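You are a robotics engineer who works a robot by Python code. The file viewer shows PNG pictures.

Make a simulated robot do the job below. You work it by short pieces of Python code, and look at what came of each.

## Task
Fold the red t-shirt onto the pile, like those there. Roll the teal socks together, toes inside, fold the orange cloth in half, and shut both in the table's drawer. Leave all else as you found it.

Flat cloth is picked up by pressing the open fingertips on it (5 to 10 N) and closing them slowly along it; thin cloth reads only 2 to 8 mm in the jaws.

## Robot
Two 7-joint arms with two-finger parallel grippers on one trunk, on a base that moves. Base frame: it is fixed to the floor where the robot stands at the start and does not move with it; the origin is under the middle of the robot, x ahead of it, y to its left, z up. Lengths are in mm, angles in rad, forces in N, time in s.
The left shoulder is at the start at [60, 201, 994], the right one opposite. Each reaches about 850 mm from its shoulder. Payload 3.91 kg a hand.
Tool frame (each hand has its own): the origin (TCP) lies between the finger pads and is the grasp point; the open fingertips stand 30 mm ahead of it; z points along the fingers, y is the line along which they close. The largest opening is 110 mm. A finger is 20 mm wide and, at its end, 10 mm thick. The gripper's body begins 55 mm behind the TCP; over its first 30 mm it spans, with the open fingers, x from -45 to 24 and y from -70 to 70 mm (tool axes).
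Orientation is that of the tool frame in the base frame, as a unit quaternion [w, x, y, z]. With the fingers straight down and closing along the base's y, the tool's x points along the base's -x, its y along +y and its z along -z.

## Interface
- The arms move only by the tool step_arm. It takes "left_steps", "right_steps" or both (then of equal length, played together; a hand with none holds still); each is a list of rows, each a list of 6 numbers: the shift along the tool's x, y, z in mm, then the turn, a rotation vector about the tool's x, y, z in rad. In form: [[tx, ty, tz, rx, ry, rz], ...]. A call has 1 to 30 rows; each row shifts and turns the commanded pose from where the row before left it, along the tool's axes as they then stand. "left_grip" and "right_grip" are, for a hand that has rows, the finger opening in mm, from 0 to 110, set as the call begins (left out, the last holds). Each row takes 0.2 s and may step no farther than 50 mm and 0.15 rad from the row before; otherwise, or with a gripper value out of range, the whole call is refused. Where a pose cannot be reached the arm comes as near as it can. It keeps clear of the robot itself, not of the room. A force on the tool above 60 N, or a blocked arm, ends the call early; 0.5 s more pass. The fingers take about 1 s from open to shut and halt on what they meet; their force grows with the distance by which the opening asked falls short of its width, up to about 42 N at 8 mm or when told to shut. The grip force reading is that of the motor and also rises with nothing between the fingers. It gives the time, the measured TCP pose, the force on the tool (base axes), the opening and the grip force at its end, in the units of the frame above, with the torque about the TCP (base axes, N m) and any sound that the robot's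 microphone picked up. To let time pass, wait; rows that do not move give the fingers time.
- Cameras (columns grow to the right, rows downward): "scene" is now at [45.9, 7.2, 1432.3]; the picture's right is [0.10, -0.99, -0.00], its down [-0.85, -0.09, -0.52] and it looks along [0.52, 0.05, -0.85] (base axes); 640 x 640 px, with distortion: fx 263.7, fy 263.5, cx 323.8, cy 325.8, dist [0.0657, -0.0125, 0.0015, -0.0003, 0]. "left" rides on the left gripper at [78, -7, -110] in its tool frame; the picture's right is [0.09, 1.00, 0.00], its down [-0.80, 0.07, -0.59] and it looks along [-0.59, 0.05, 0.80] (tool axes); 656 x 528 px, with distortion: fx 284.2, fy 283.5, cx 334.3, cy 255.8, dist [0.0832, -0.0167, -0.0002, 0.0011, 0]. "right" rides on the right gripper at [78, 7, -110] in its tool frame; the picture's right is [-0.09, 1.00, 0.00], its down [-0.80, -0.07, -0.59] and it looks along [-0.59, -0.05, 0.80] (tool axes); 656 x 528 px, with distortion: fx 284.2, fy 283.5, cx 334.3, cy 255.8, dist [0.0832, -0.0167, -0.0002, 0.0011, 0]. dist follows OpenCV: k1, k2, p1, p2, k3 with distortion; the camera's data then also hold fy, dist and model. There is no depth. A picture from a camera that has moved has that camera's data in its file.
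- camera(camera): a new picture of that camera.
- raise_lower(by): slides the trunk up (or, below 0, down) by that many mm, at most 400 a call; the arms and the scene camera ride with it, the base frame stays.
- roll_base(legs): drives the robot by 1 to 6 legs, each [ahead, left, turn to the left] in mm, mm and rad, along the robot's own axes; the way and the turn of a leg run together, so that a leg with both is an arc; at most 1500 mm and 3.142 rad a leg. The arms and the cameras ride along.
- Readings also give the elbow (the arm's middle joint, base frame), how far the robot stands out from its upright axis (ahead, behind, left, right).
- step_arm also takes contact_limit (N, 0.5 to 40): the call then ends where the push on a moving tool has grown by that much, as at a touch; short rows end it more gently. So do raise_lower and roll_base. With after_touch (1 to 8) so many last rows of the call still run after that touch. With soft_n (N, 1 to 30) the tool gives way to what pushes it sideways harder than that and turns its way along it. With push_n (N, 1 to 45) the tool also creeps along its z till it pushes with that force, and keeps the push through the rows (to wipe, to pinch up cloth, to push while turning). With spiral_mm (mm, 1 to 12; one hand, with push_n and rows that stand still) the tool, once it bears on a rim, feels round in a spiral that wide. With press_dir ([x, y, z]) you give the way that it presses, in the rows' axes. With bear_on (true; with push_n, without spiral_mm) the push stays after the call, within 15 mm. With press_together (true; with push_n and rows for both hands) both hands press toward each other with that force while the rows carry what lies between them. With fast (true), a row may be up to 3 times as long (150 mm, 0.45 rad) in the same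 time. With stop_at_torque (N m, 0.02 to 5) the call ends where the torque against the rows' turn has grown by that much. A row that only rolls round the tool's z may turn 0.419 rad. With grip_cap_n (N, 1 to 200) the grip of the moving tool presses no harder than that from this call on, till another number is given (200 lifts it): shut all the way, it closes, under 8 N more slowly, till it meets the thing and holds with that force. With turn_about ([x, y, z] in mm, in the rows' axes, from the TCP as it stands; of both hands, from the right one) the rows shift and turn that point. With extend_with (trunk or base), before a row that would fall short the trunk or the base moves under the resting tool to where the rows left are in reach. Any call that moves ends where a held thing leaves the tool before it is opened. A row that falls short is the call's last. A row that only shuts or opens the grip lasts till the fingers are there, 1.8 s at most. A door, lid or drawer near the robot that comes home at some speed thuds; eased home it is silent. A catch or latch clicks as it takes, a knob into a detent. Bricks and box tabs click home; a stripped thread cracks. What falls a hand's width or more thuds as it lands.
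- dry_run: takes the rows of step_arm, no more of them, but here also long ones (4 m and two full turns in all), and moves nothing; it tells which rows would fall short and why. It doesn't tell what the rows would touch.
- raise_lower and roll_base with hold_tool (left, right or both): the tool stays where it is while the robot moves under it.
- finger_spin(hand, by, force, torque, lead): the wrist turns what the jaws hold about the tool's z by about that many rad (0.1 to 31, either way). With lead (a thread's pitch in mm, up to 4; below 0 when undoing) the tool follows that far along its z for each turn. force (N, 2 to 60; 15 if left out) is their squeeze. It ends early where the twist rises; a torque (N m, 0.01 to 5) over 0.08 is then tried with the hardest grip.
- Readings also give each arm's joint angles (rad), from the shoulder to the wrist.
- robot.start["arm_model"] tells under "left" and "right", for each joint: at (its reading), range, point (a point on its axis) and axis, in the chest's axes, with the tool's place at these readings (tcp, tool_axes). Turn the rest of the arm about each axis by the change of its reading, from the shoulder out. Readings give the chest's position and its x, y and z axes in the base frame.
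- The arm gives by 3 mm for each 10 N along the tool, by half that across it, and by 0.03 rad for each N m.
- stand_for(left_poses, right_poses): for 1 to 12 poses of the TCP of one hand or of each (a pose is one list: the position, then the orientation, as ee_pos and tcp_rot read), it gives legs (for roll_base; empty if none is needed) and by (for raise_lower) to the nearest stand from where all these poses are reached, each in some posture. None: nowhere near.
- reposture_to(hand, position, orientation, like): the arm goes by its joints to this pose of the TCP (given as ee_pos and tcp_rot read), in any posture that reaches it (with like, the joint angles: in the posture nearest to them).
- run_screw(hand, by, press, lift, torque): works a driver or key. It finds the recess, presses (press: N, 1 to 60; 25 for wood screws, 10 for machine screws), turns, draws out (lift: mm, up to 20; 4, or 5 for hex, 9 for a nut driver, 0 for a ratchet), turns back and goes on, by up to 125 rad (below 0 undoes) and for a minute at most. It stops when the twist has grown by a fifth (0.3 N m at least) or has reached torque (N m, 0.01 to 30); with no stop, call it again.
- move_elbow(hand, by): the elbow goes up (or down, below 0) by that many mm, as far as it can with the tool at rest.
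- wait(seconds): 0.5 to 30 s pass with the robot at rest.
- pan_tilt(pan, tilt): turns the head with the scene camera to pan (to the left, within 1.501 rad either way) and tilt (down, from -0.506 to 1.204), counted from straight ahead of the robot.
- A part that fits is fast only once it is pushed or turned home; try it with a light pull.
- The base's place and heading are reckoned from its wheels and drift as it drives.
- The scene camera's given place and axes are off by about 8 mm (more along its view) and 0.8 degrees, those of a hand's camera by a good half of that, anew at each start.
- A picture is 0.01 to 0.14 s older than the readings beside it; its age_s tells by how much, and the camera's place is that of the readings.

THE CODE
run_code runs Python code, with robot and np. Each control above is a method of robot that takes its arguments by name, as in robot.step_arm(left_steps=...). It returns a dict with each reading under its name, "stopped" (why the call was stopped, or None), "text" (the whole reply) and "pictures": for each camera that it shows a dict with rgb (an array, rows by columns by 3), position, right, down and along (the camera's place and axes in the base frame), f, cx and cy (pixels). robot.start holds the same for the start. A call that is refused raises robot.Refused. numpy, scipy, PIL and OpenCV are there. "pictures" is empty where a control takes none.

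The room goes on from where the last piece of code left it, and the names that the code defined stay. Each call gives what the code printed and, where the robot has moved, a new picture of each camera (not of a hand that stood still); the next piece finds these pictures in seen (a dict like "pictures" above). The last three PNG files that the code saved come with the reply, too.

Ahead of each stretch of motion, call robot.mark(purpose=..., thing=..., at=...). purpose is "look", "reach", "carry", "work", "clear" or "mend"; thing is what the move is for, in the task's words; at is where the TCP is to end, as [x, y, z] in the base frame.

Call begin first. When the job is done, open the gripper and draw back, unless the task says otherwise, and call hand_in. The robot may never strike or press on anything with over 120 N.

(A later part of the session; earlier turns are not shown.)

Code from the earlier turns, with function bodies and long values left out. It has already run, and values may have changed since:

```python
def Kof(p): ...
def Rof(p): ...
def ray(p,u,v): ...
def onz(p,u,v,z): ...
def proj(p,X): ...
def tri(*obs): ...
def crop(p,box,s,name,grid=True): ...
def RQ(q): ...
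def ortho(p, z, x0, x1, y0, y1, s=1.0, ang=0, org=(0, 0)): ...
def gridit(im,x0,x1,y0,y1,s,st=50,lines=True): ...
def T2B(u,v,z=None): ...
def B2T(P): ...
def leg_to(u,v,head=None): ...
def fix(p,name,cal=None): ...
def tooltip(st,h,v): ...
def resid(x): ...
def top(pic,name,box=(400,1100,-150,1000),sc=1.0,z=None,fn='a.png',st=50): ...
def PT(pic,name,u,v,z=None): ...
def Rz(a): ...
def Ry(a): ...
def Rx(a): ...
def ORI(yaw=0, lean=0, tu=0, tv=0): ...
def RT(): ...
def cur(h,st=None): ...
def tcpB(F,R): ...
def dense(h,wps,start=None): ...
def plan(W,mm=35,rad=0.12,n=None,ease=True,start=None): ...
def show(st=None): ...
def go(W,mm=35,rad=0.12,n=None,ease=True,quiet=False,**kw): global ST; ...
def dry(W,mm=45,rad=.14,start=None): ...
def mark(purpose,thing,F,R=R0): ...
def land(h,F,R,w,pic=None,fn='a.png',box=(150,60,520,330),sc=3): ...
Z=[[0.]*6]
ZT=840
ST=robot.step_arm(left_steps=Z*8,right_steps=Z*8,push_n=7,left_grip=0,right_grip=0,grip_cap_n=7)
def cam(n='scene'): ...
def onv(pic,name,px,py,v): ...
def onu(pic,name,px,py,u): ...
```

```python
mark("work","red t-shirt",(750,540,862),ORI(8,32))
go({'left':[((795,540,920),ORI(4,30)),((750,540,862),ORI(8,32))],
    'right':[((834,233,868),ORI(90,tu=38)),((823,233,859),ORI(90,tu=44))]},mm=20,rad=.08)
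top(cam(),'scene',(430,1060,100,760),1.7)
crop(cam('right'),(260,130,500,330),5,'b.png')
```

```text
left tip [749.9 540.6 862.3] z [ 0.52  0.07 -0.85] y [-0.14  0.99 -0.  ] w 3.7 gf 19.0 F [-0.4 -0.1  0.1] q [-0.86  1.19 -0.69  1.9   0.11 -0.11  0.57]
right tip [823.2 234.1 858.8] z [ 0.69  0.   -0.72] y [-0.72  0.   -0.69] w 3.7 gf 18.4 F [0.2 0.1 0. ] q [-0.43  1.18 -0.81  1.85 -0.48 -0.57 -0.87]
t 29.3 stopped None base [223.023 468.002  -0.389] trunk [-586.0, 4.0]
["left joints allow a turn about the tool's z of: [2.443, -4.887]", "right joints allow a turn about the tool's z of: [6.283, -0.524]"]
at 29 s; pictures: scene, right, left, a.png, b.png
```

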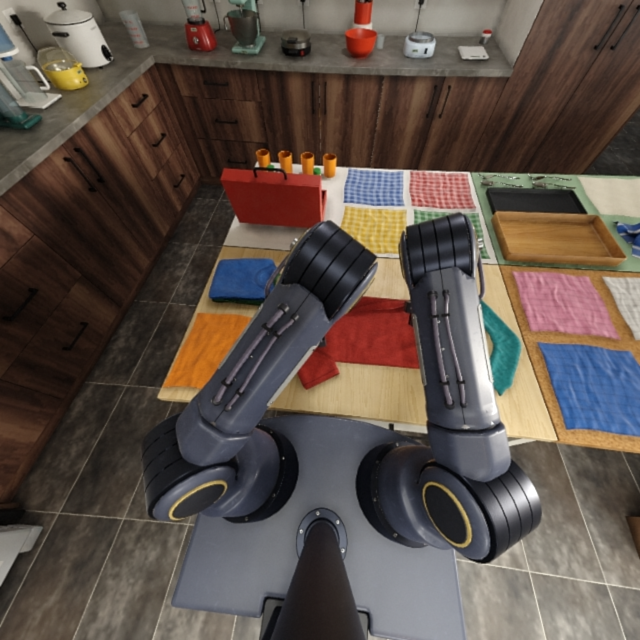

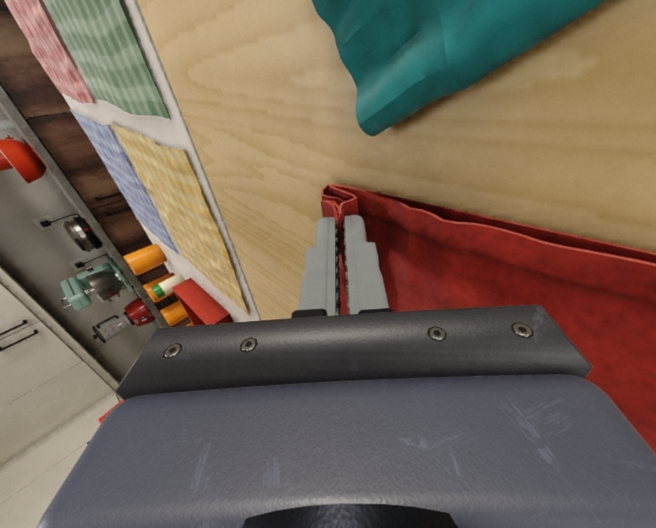

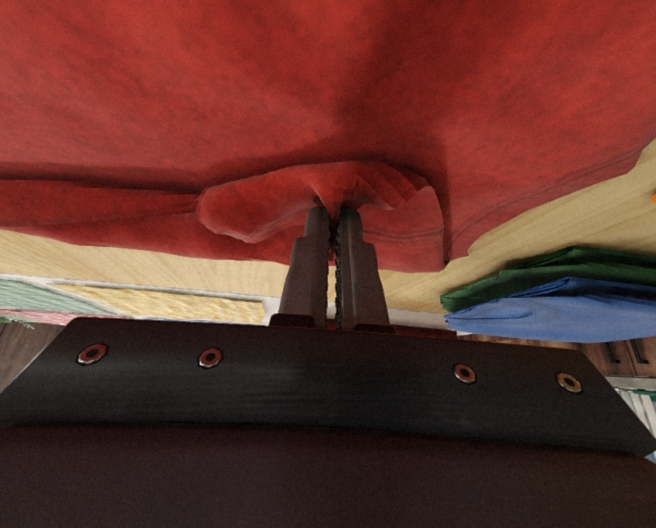

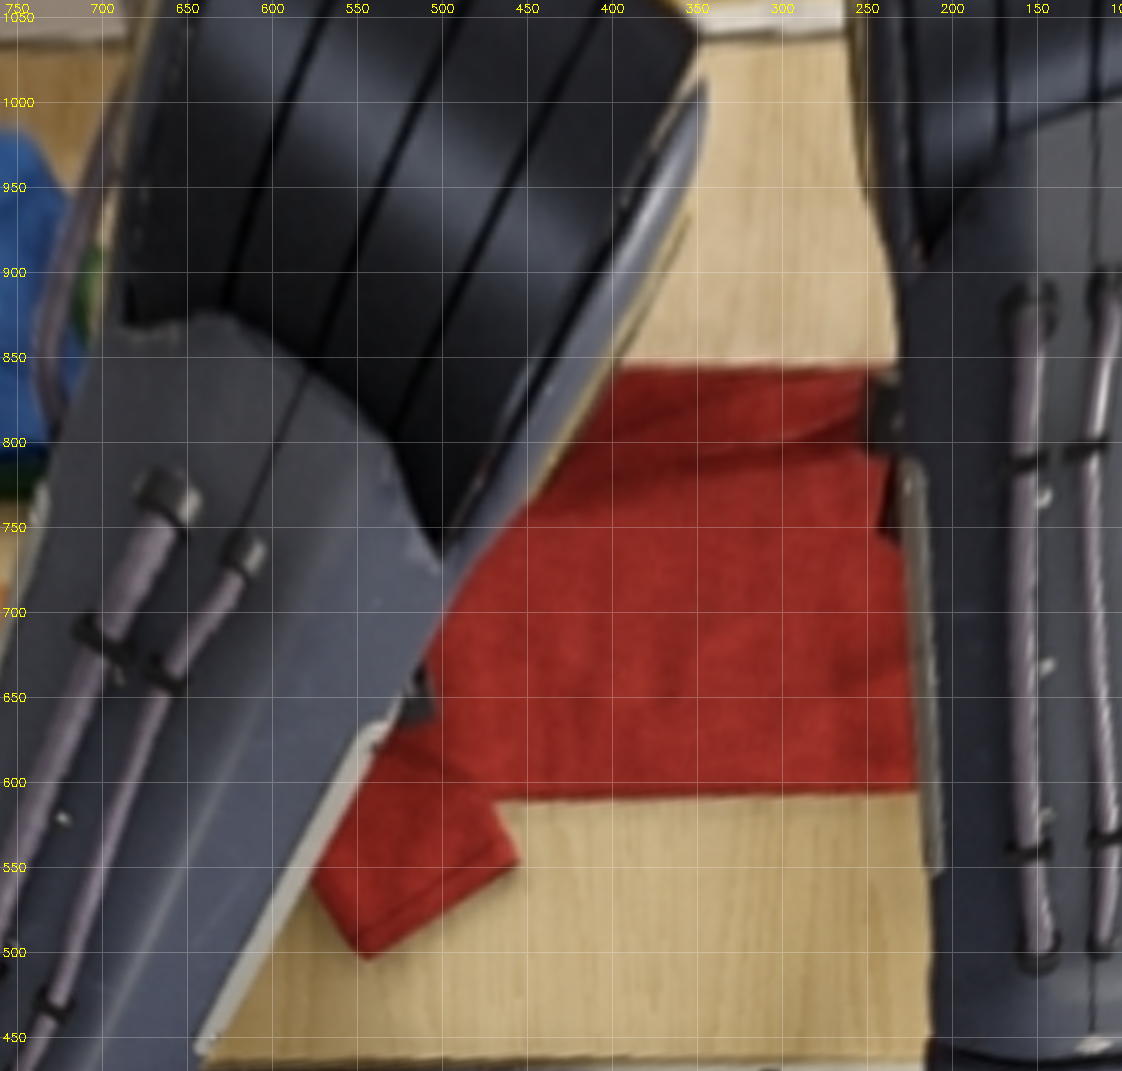

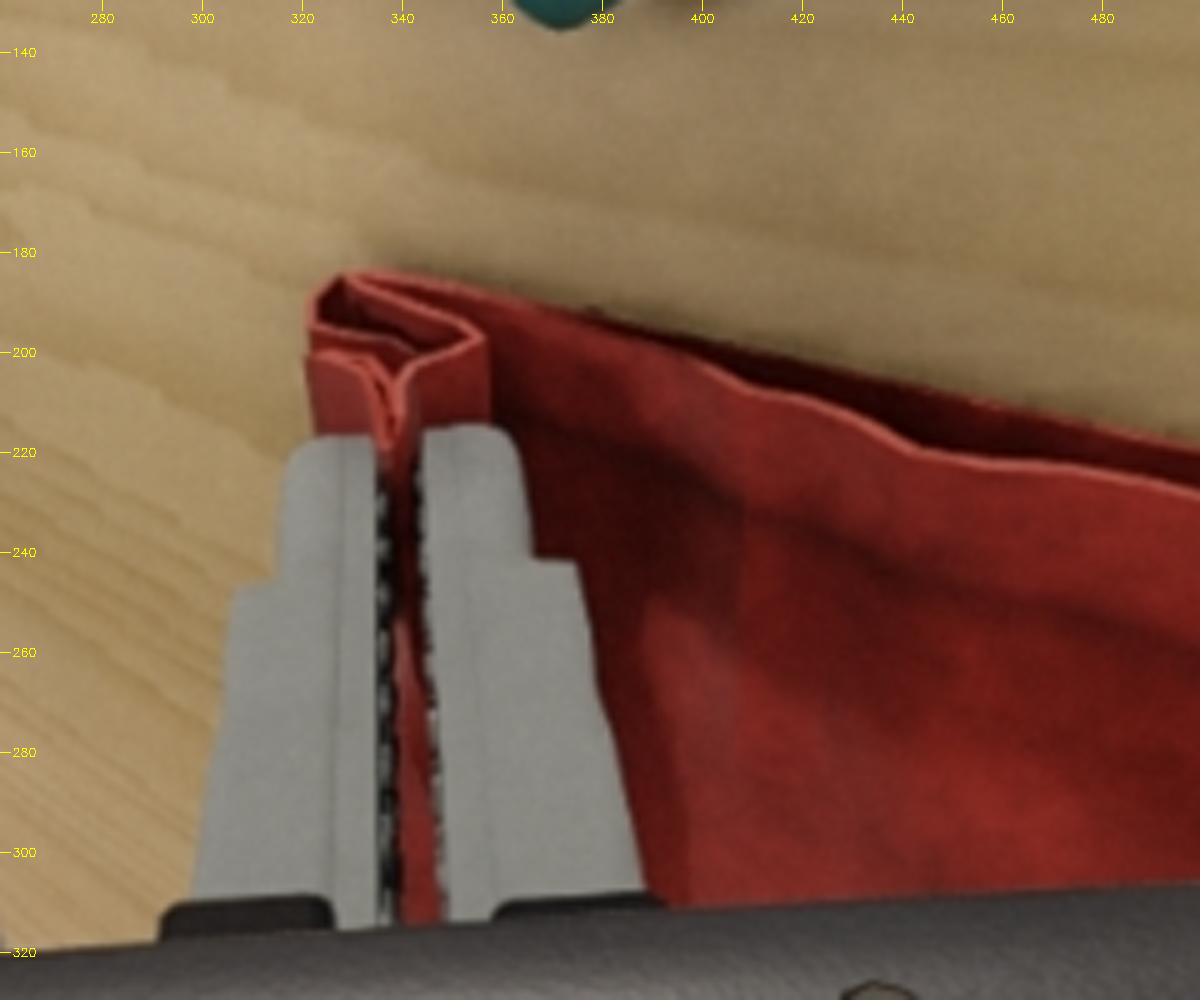

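```python
mark("clear","red t-shirt",(750,540,862),ORI(8,32))
ST=robot.step_arm(left_steps=Z*1,right_steps=Z*1,left_grip=20,right_grip=16); show()
crop(cam('right'),(260,130,500,330),5,'b.png')
```

```text
left tip [750.2 539.8 861.4] z [ 0.52  0.07 -0.85] y [-0.14  0.99 -0.  ] w 20.0 gf 0.0 F [0.1 0.4 0.1] q [-0.86  1.19 -0.69  1.9   0.12 -0.11  0.57]
right tip [823.  234.2 858.8] z [ 0.7   0.   -0.72] y [-0.72  0.   -0.7 ] w 15.5 gf 0.0 F [-0.  -0.2  0.2] q [-0.43  1.18 -0.81  1.85 -0.46 -0.58 -0.87]
t 30.9 stopped None base [223.023 468.002  -0.389] trunk [-586.0, 4.0]
["left joints allow a turn about the tool's z of: [2.443, -4.887]", "right joints allow a turn about the tool's z of: [6.283, -0.524]"]
at 31 s; pictures: scene, right, left, b.png
```

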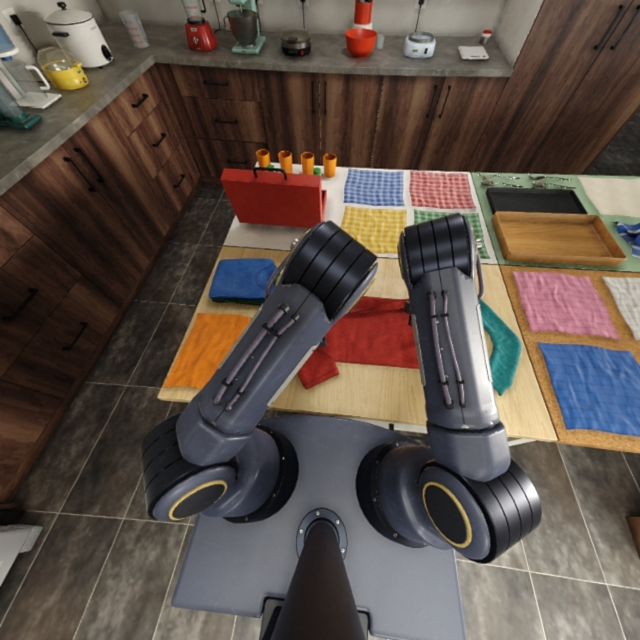

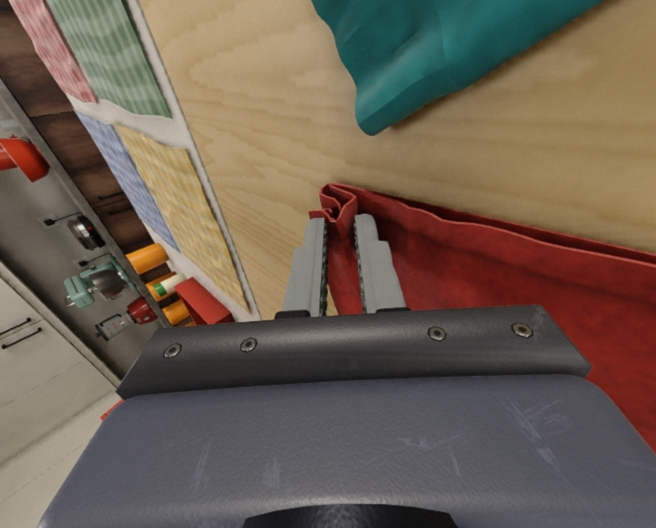

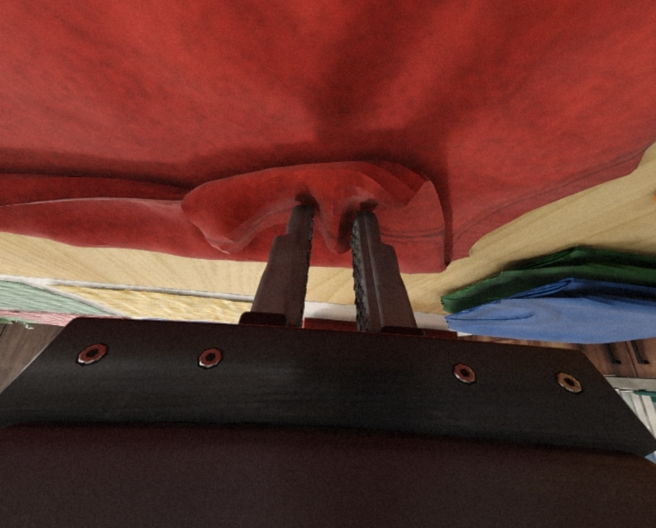

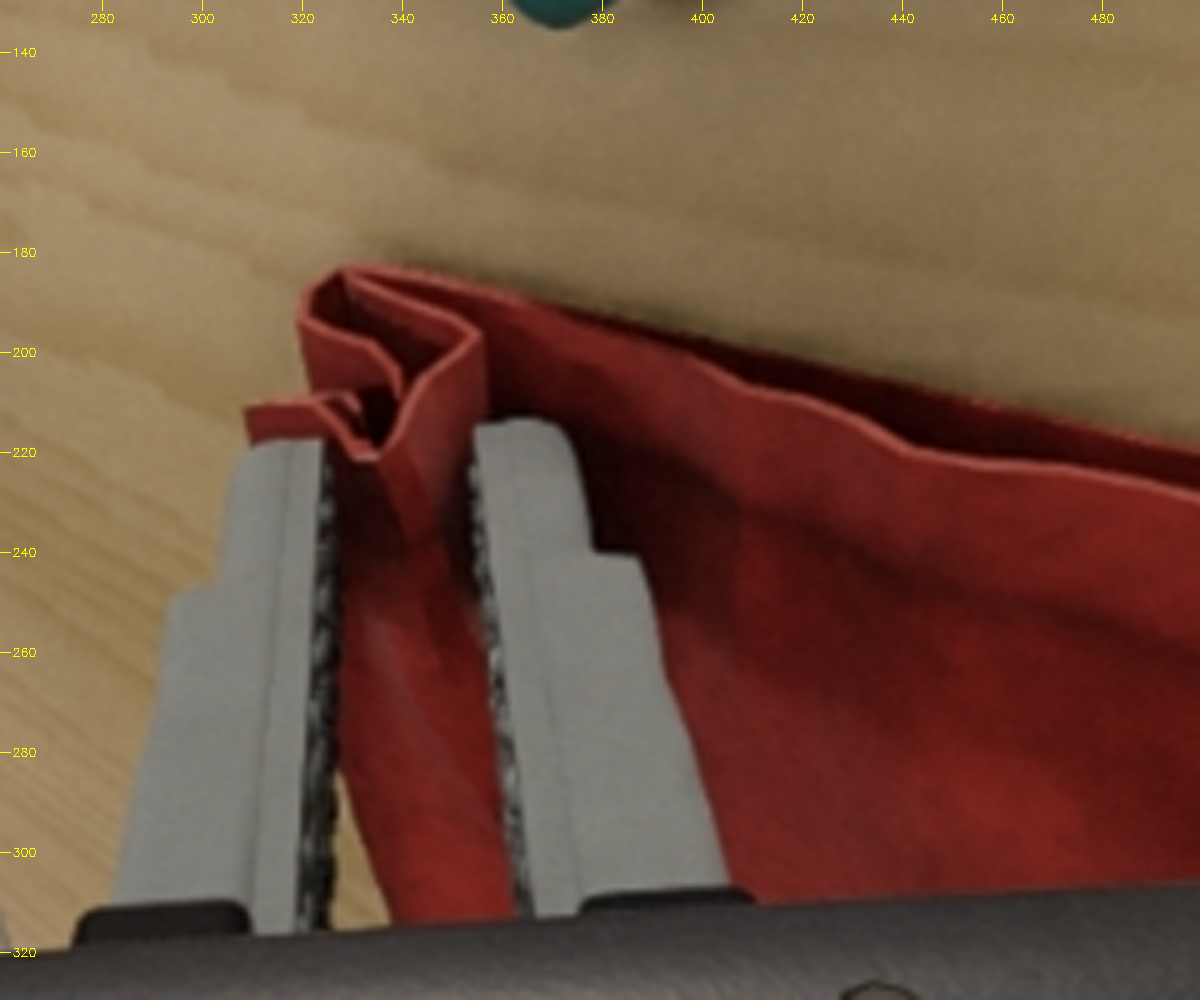

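```python
mark("clear","red t-shirt",(670,545,910),ORI(5,15))
go({'left':[((715,540,864),ORI(8,30)),((685,542,875),ORI(7,25)),((660,545,915),ORI(5,12))],
    'right':[((790,234,860),ORI(90,tu=44)),((762,234,866),ORI(90,tu=40)),((725,234,910),ORI(90,tu=20))]},mm=18,rad=.1)
top(cam(),'scene',(430,1060,100,760),1.7)
```

```text
left tip [660.2 545.1 915.1] z [ 0.21  0.02 -0.98] y [-0.09  1.   -0.  ] w 19.6 gf 0.1 F [-0.2  0.1  0.1] q [-0.82  0.84 -0.58  2.    0.02  0.33  0.44]
right tip [725.  234.  909.4] z [ 0.34  0.   -0.94] y [-0.94 -0.   -0.34] w 15.5 gf 0.1 F [-0.  -0.4 -0.1] q [-0.08  0.65 -0.21  1.97 -0.9   0.23 -0.84]
t 33.7 stopped None base [223.023 468.002  -0.389] trunk [-586.0, 4.0]
["left joints allow a turn about the tool's z of: [4.538, -3.491]", "right joints allow a turn about the tool's z of: [5.76, -2.443]"]
at 34 s; pictures: scene, right, left, a.png
```

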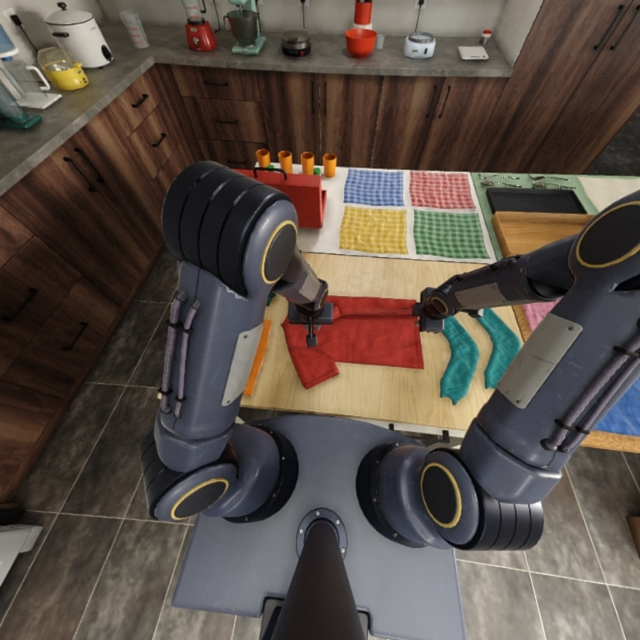

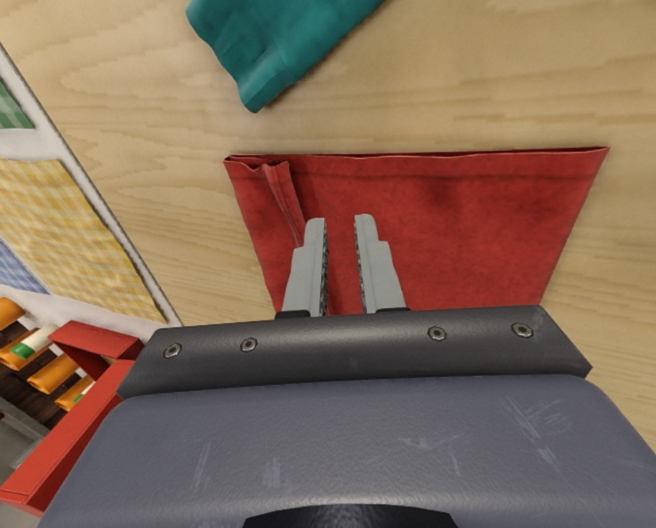

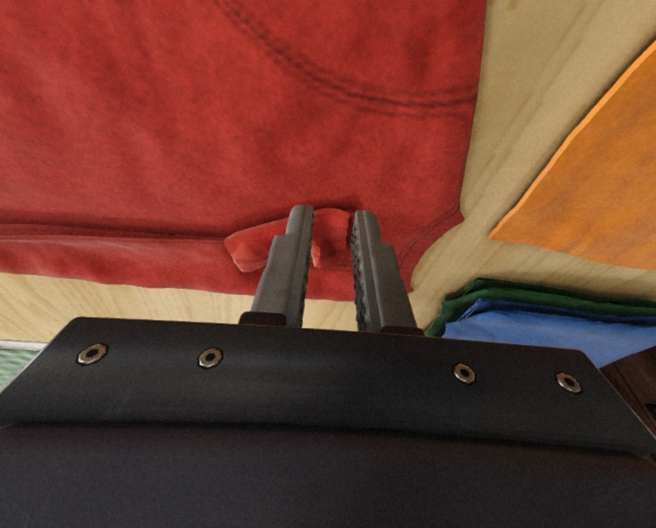

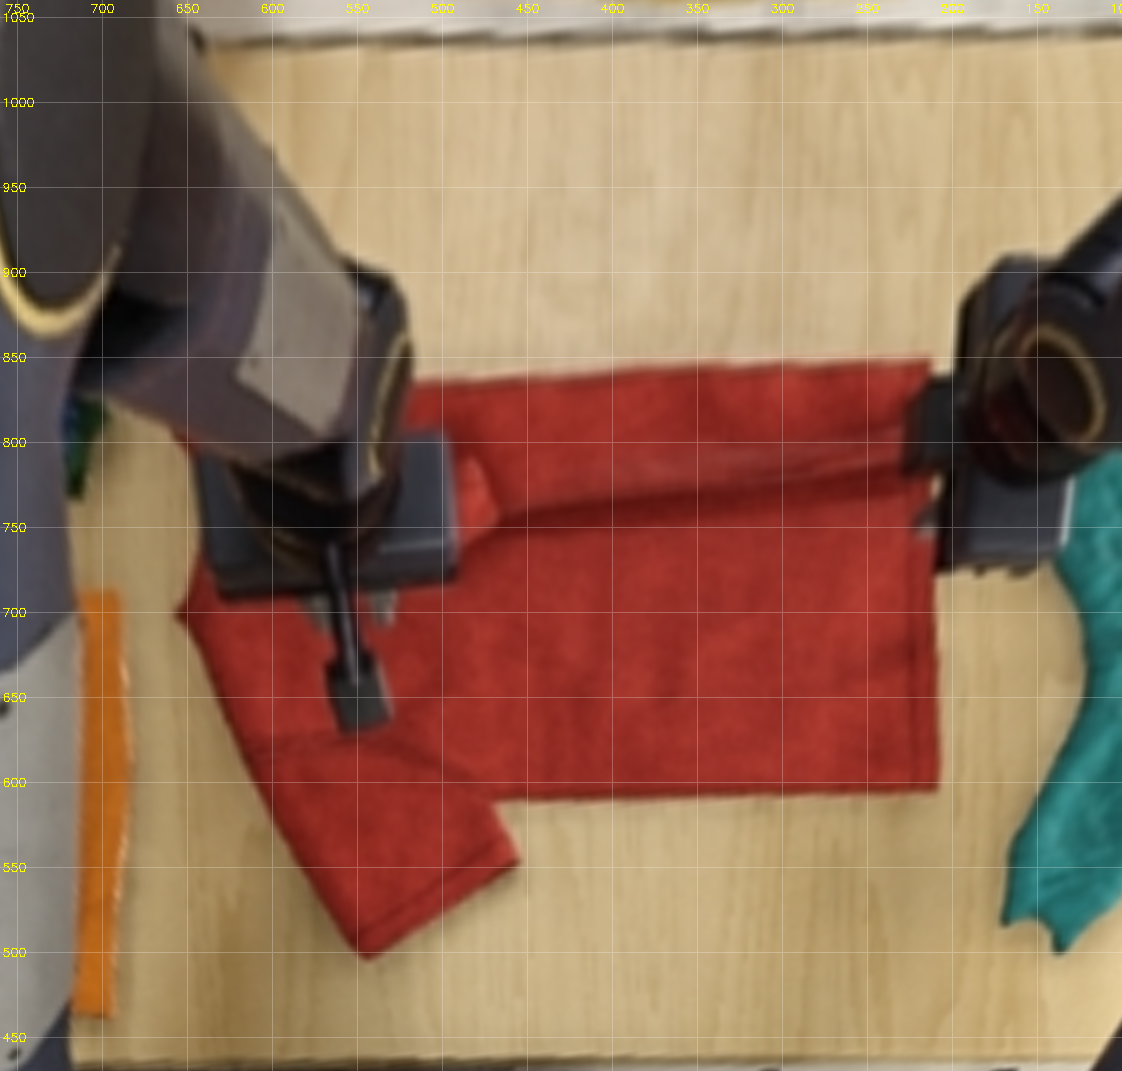

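```python
crop(seen['right'],(200,120,360,300),6,'a.png')
crop(seen['left'],(180,170,480,330),4,'b.png')
top(seen['left'],'left',(620,900,350,720),3,z=850,fn='c.png')
```

```text
at 34 s; pictures: a.png, b.png, c.png
```

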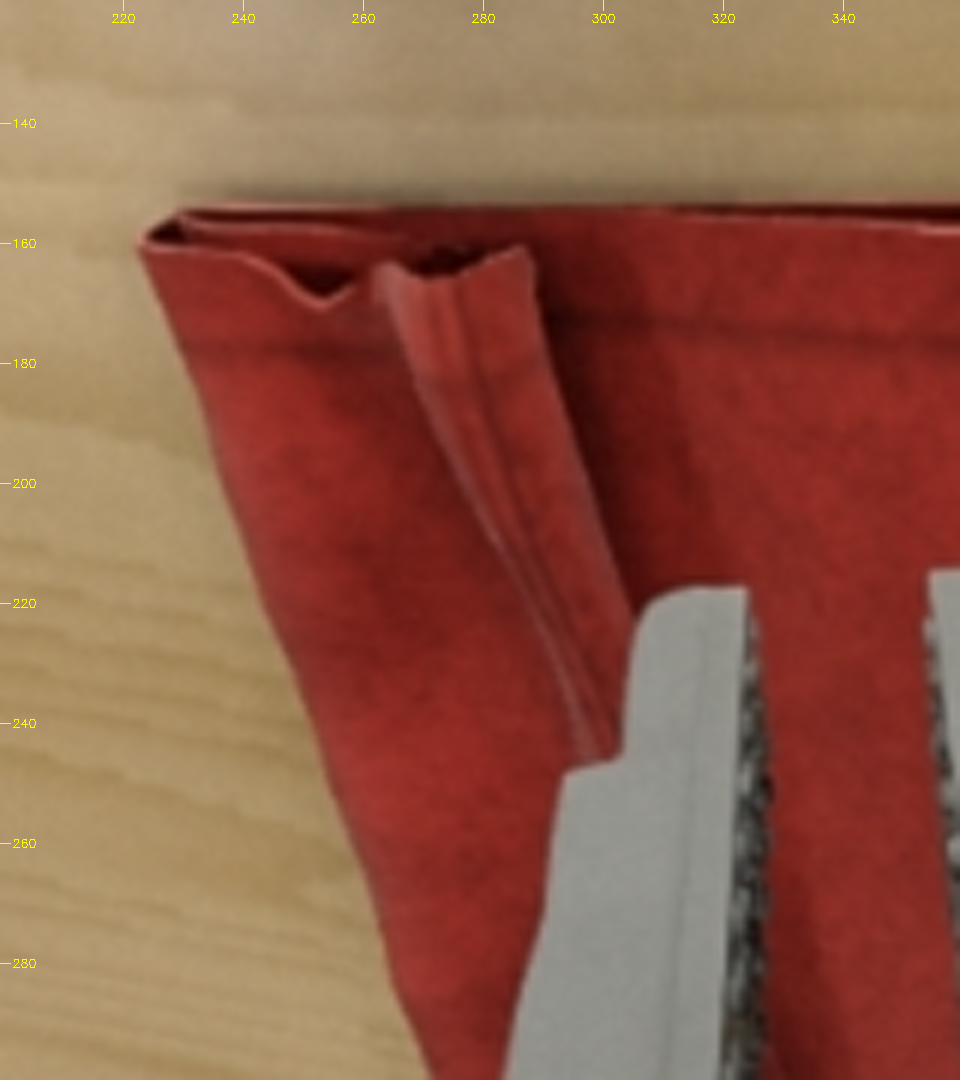

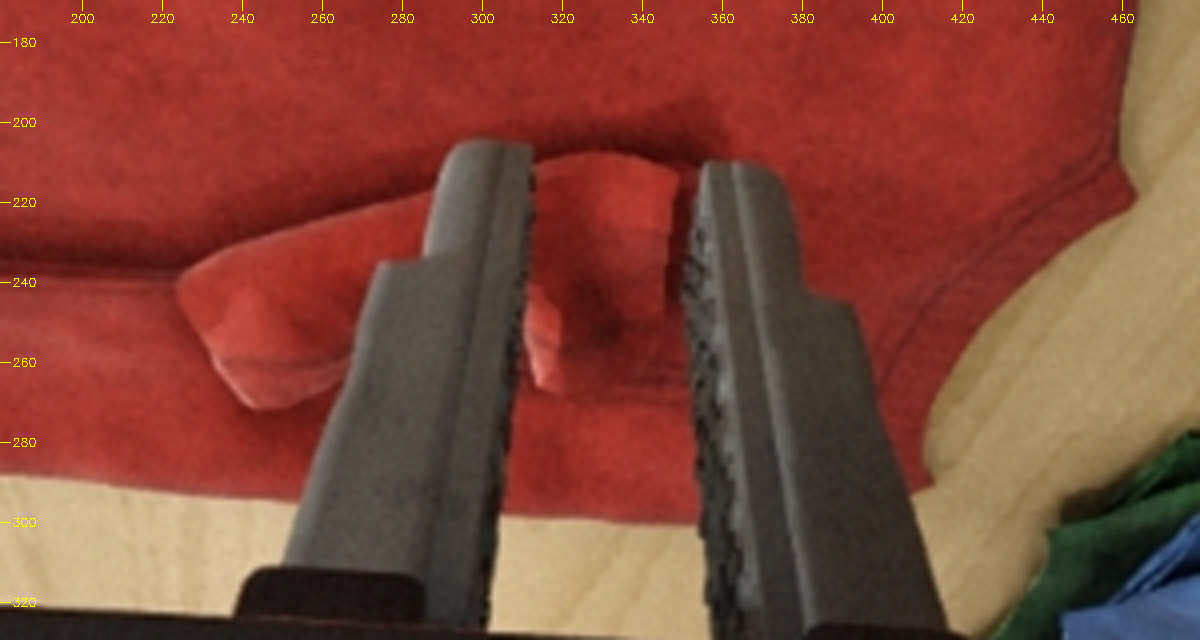

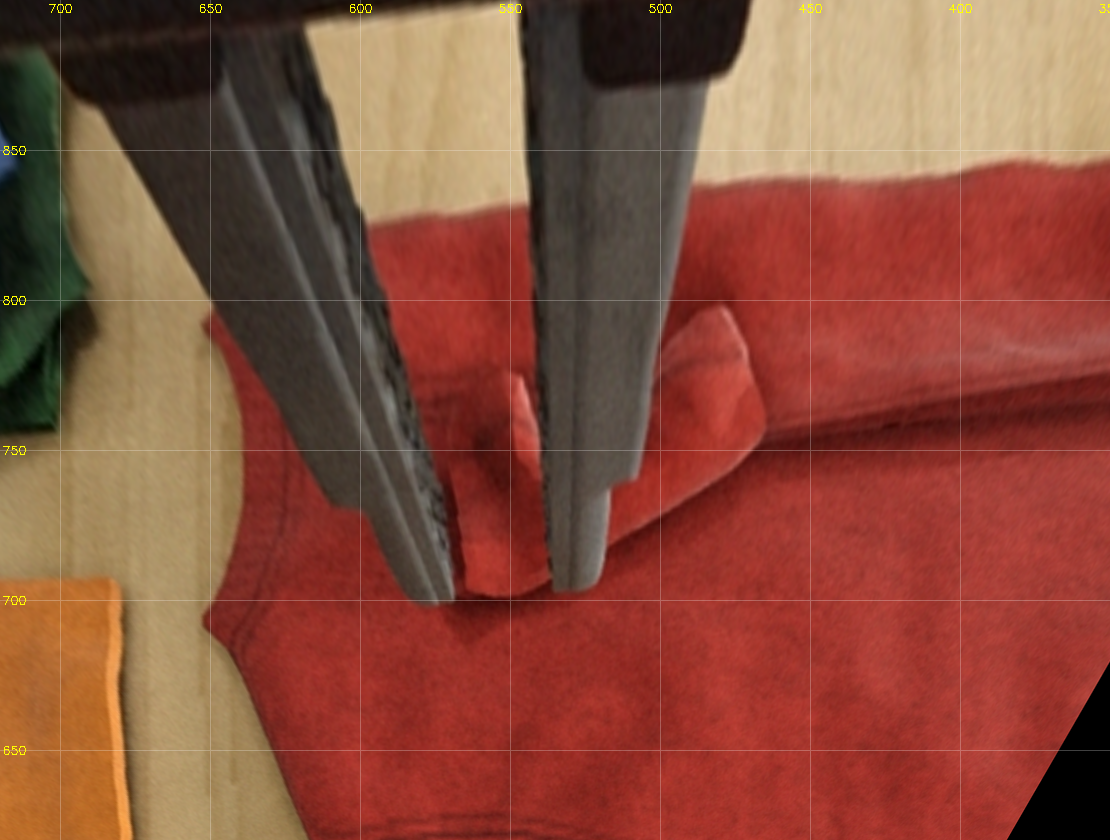

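```python
RL=ORI(-57); RR=ORI(90)
WL=[((580,535,910),ORI(-35,5)),((532,523,ZT+28),RL)]; WR=[((655,229,900),ORI(90,tu=6)),((613,226,ZT+28),RR)]
dry({'left':WL+[((532,523,ZT+2),RL),((650,523,945),ORI(-85,tu=-18)),((755,523,868),ORI(-110,tu=-30))],'right':WR+[((613,226,ZT+2),RR),((660,226,885),ORI(90,tu=-25)),((707,226,860),ORI(90,tu=-42))]})
```

```text
18 every row is in reach
at 34 s; pictures: scene
```

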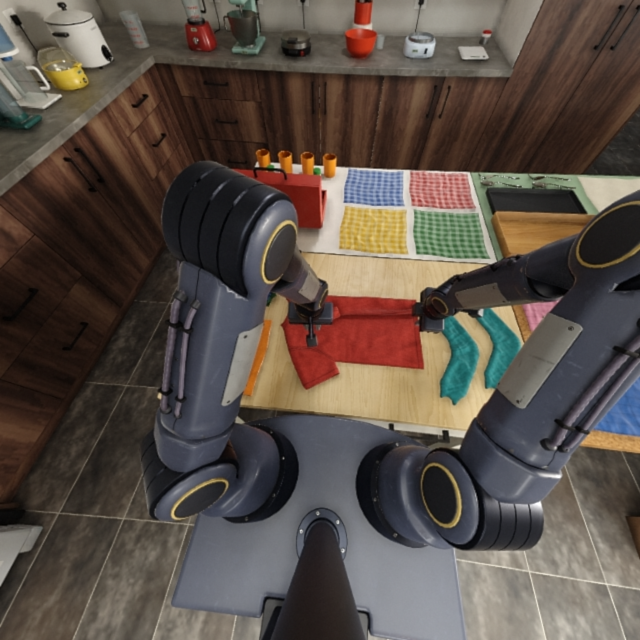

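```python
mark("reach","red t-shirt",(532,523,ZT+28),RL)
go({'left':WL,'right':WR},mm=35,rad=.13,left_grip=28,right_grip=28)
land('left',(532,523,ZT+2),RL,28,pic=cam('left')); land('right',(613,226,ZT+2),RR,28,pic=cam('right'),fn='b.png')
top(cam(),'scene',(430,1060,100,760),1.7,fn='c.png')
```

```text
left tip [531.8 523.6 868.2] z [-0.01  0.   -1.  ] y [ 0.84  0.54 -0.  ] w 27.8 gf 0.1 F [-0.  -0.2  0.2] q [-0.71  0.87 -0.28  2.22 -0.35  0.27 -0.14]
right tip [612.9 226.4 868.9] z [ 0. -0. -1.] y [-1. -0. -0.] w 27.8 gf 0.1 F [ 0.2 -0.1 -0.1] q [ 0.09  0.67 -0.06  2.08 -0.76  0.46 -1.01]
t 36.2 stopped None base [223.023 468.002  -0.389] trunk [-586.0, 4.0]
["left joints allow a turn about the tool's z of: [3.665, -4.538]", "right joints allow a turn about the tool's z of: [5.585, -2.269]"]
at 36 s; pictures: scene, right, left, a.png, b.png, c.png
```

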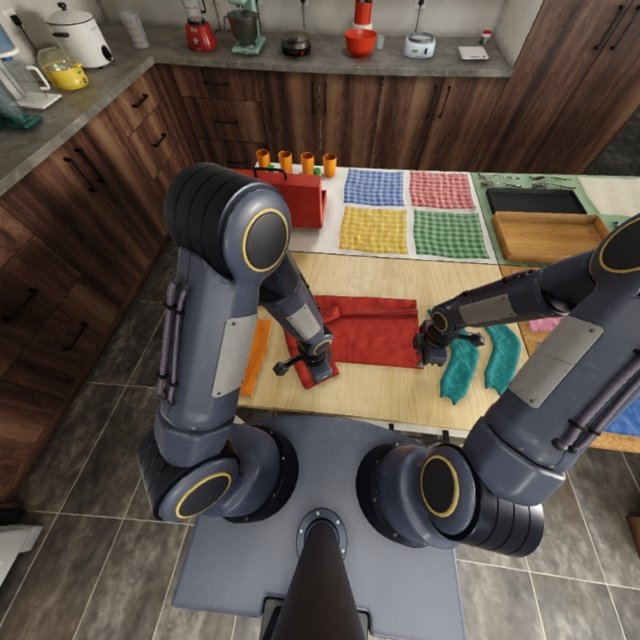

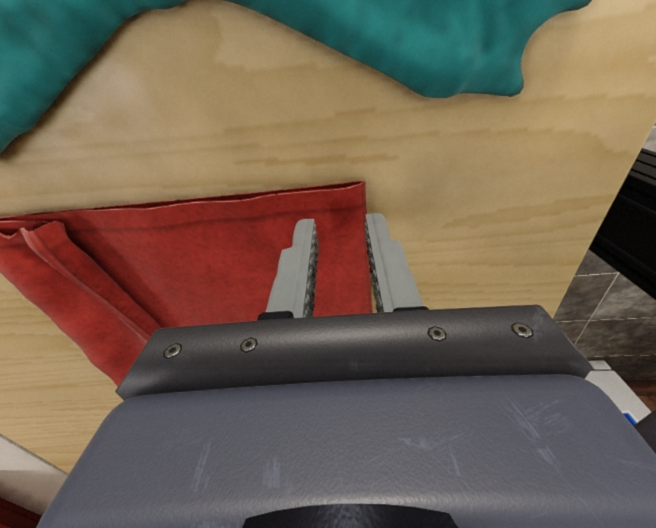

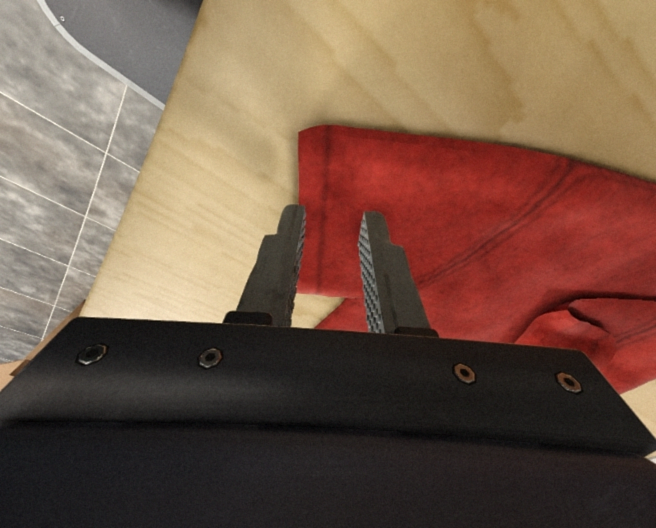

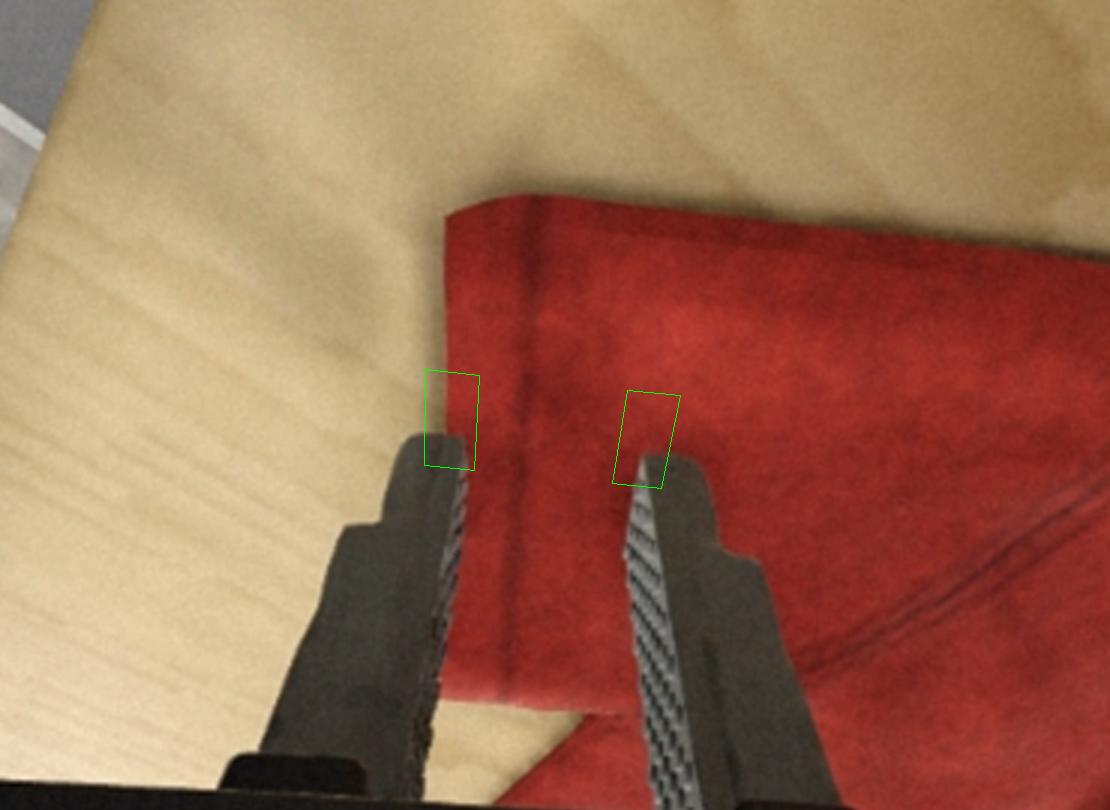

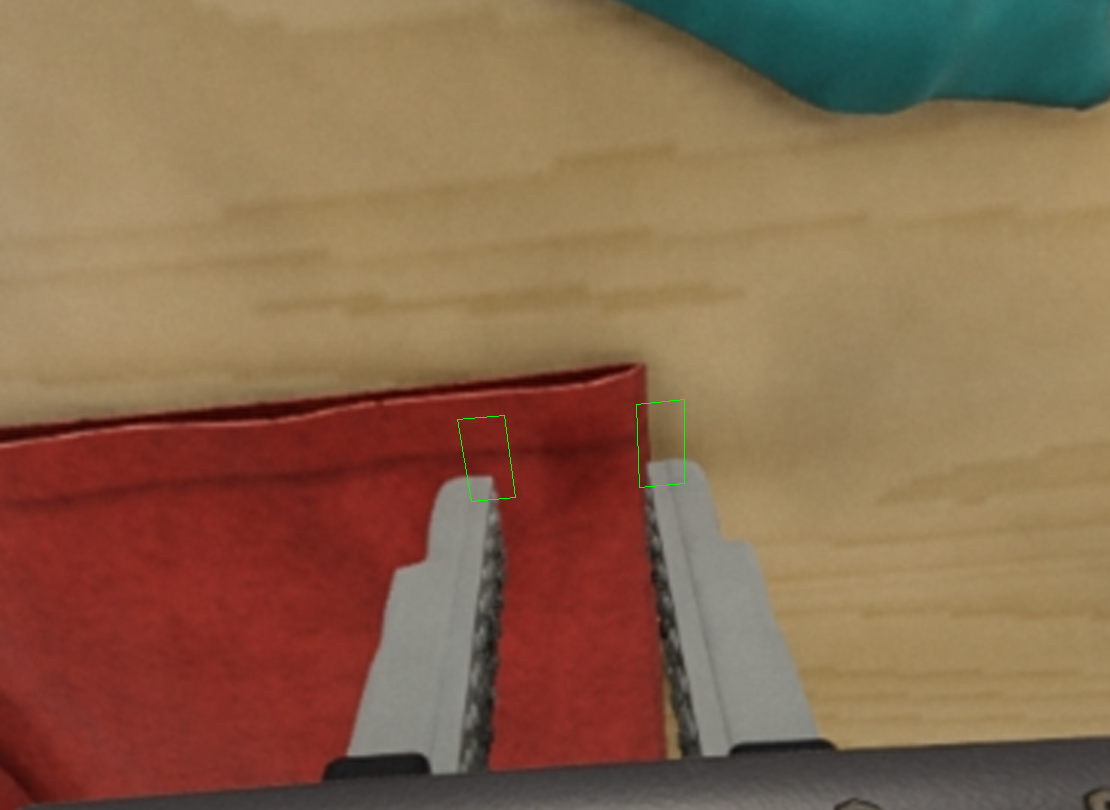

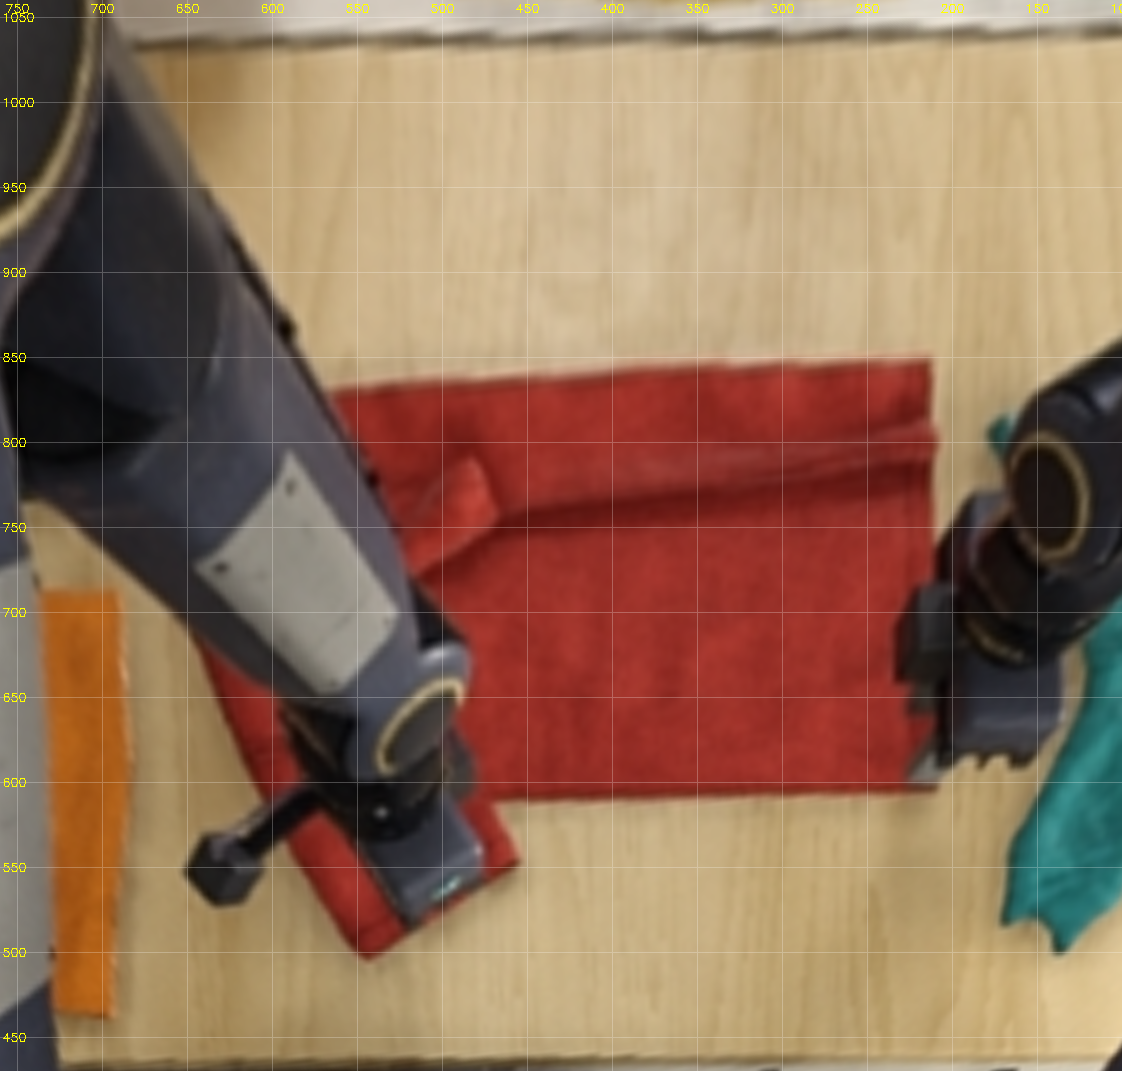

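```python
def press_pinch(hands,N=7,rows=3,crow=4):
    global ST
    ST=robot.step_arm(**{h+'_steps':Z*rows for h in hands},push_n=N); show()
    ST=robot.step_arm(**{h+'_steps':Z*crow for h in hands},**{h+'_grip':0 for h in hands},push_n=N,grip_cap_n=7); show()
mark("reach","red t-shirt",(533,524,842),RL)
go({'left':[((533,524,843.5),RL)],'right':[((616,226,843.5),RR)]},n=3,quiet=True)
mark("work","red t-shirt",(533,524,842),RL)
press_pinch(('left','right'))
top(cam(),'scene',(430,1060,100,760),1.7,fn='c.png')
```

```text
left tip [533.  523.5 842.4] z [ 0.   -0.01 -1.  ] y [0.84 0.54 0.  ] w 27.8 gf 0.2 F [ 0.1 -0.9  8.1] q [-0.7   0.96 -0.3   2.21 -0.36  0.17 -0.13]
right tip [615.9 226.2 842.2] z [ 0. -0. -1.] y [-1.  0. -0.] w 27.8 gf 0.1 F [-0.2 -0.8  7.2] q [ 0.08  0.75 -0.11  2.05 -0.8   0.39 -0.97]
t 38.3 stopped None base [223.023 468.002  -0.389] trunk [-586.0, 4.0]
["left joints allow a turn about the tool's z of: [3.665, -4.712]", "right joints allow a turn about the tool's z of: [5.76, -2.269]"]
left tip [533.  523.3 842.5] z [ 0.01 -0.   -1.  ] y [0.84 0.55 0.  ] w 4.8 gf 9.4 F [ 0.3 -0.1  6.5] q [-0.7   0.96 -0.3   2.21 -0.36  0.16 -0.13]
right tip [616.7 226.1 842.4] z [-0.  0. -1.] y [-1.  0.  0.] w 1.9 gf 18.0 F [-0.4 -0.7  8.4] q [ 0.1   0.75 -0.09  2.04 -0.79  0.4  -0.99]
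t 41.6 stopped None base [223.023 468.002  -0.389] trunk [-586.0, 4.0]
["left joints allow a turn about the tool's z of: [3.665, -4.712]", "right joints allow a turn about the tool's z of: [5.76, -2.269]"]
at 42 s; pictures: scene, right, left, c.png
```

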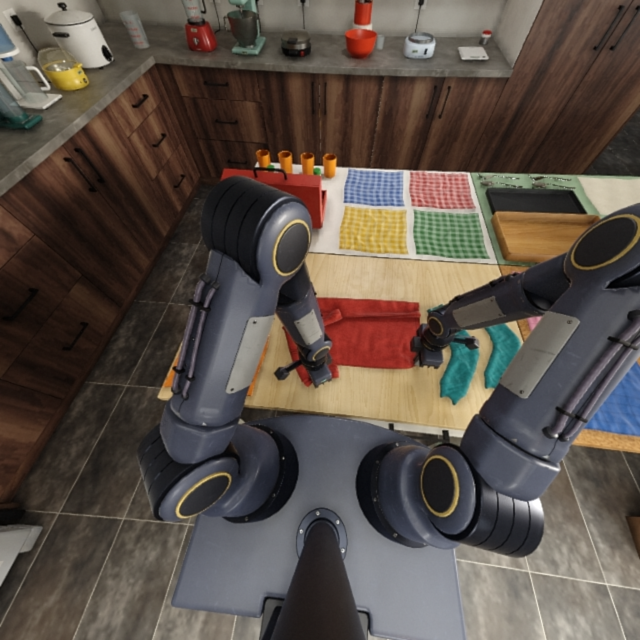

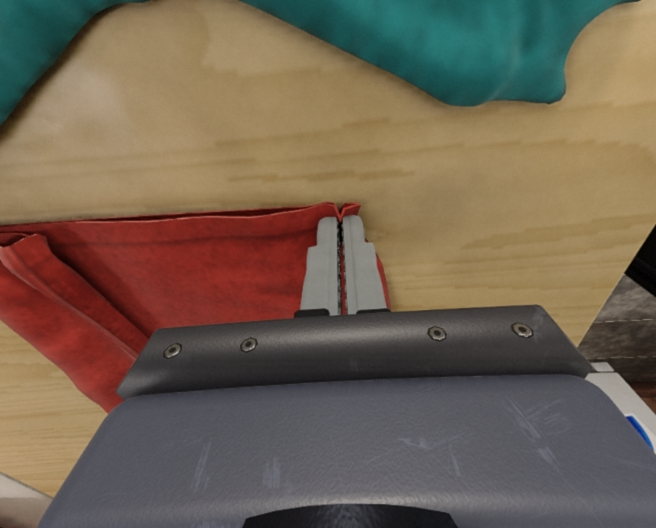

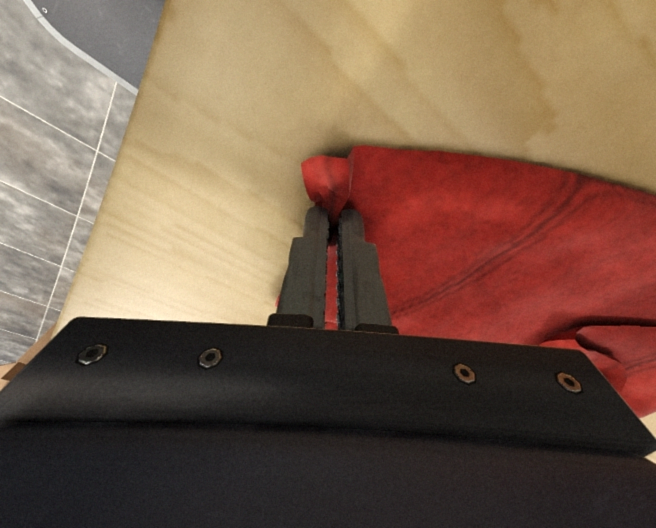

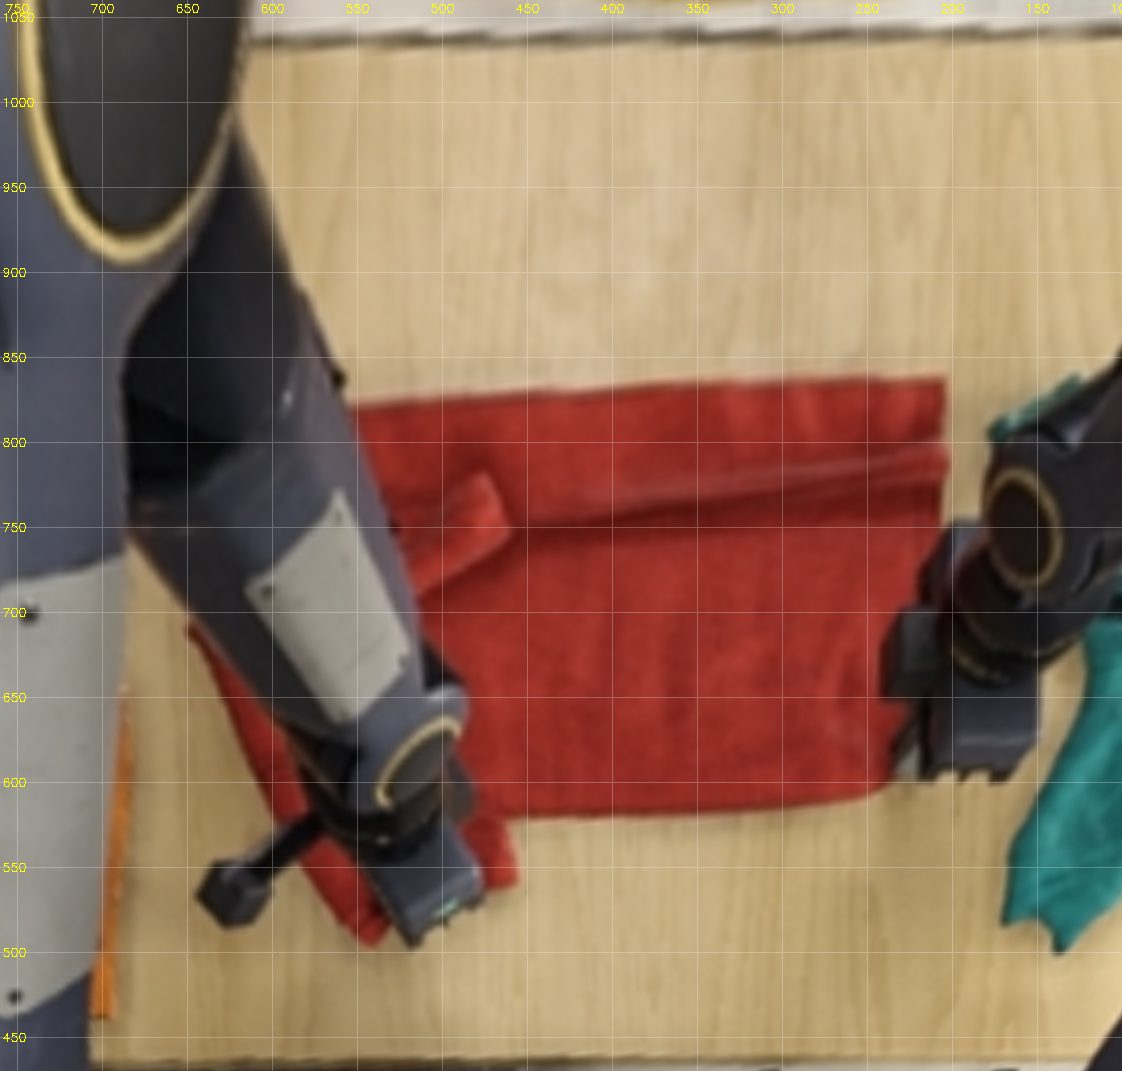

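```python
mark("work","red t-shirt",(722,520,900),ORI(-100,tu=-28))
go({'left':[((560,522,892),ORI(-62,tu=-5)),((620,520,938),ORI(-75,tu=-14)),((680,520,932),ORI(-90,tu=-23)),((722,520,900),ORI(-100,tu=-28))],
    'right':[((626,225,862),ORI(90,tu=-8)),((650,224,881),ORI(90,tu=-20)),((677,223,880),ORI(90,tu=-32)),((695,223,869),ORI(90,tu=-40))]},mm=18,rad=.08,left_grip=0,right_grip=0,grip_cap_n=20)
top(cam(),'scene',(430,1060,100,760),1.7,fn='c.png')
```

```text
left tip [721.5 519.9 897.1] z [-0.47 -0.   -0.88] y [ 0.87 -0.18 -0.46] w 4.1 gf 18.3 F [-0.1  0.2 -0.3] q [-0.16  1.24  0.15  1.02 -0.32  1.48 -1.29]
right tip [693.5 223.2 867. ] z [-0.64 -0.   -0.77] y [-0.77  0.01  0.64] w 1.9 gf 17.8 F [0.1 0.  0. ] q [ 0.17  1.21  0.09  1.03 -0.42  1.61 -1.4 ]
t 45.3 stopped None base [223.023 468.002  -0.389] trunk [-586.0, 4.0]
["left joints allow a turn about the tool's z of: [1.92, -4.887]", "right joints allow a turn about the tool's z of: [5.061, -1.745]"]
at 45 s; pictures: scene, right, left, c.png
```

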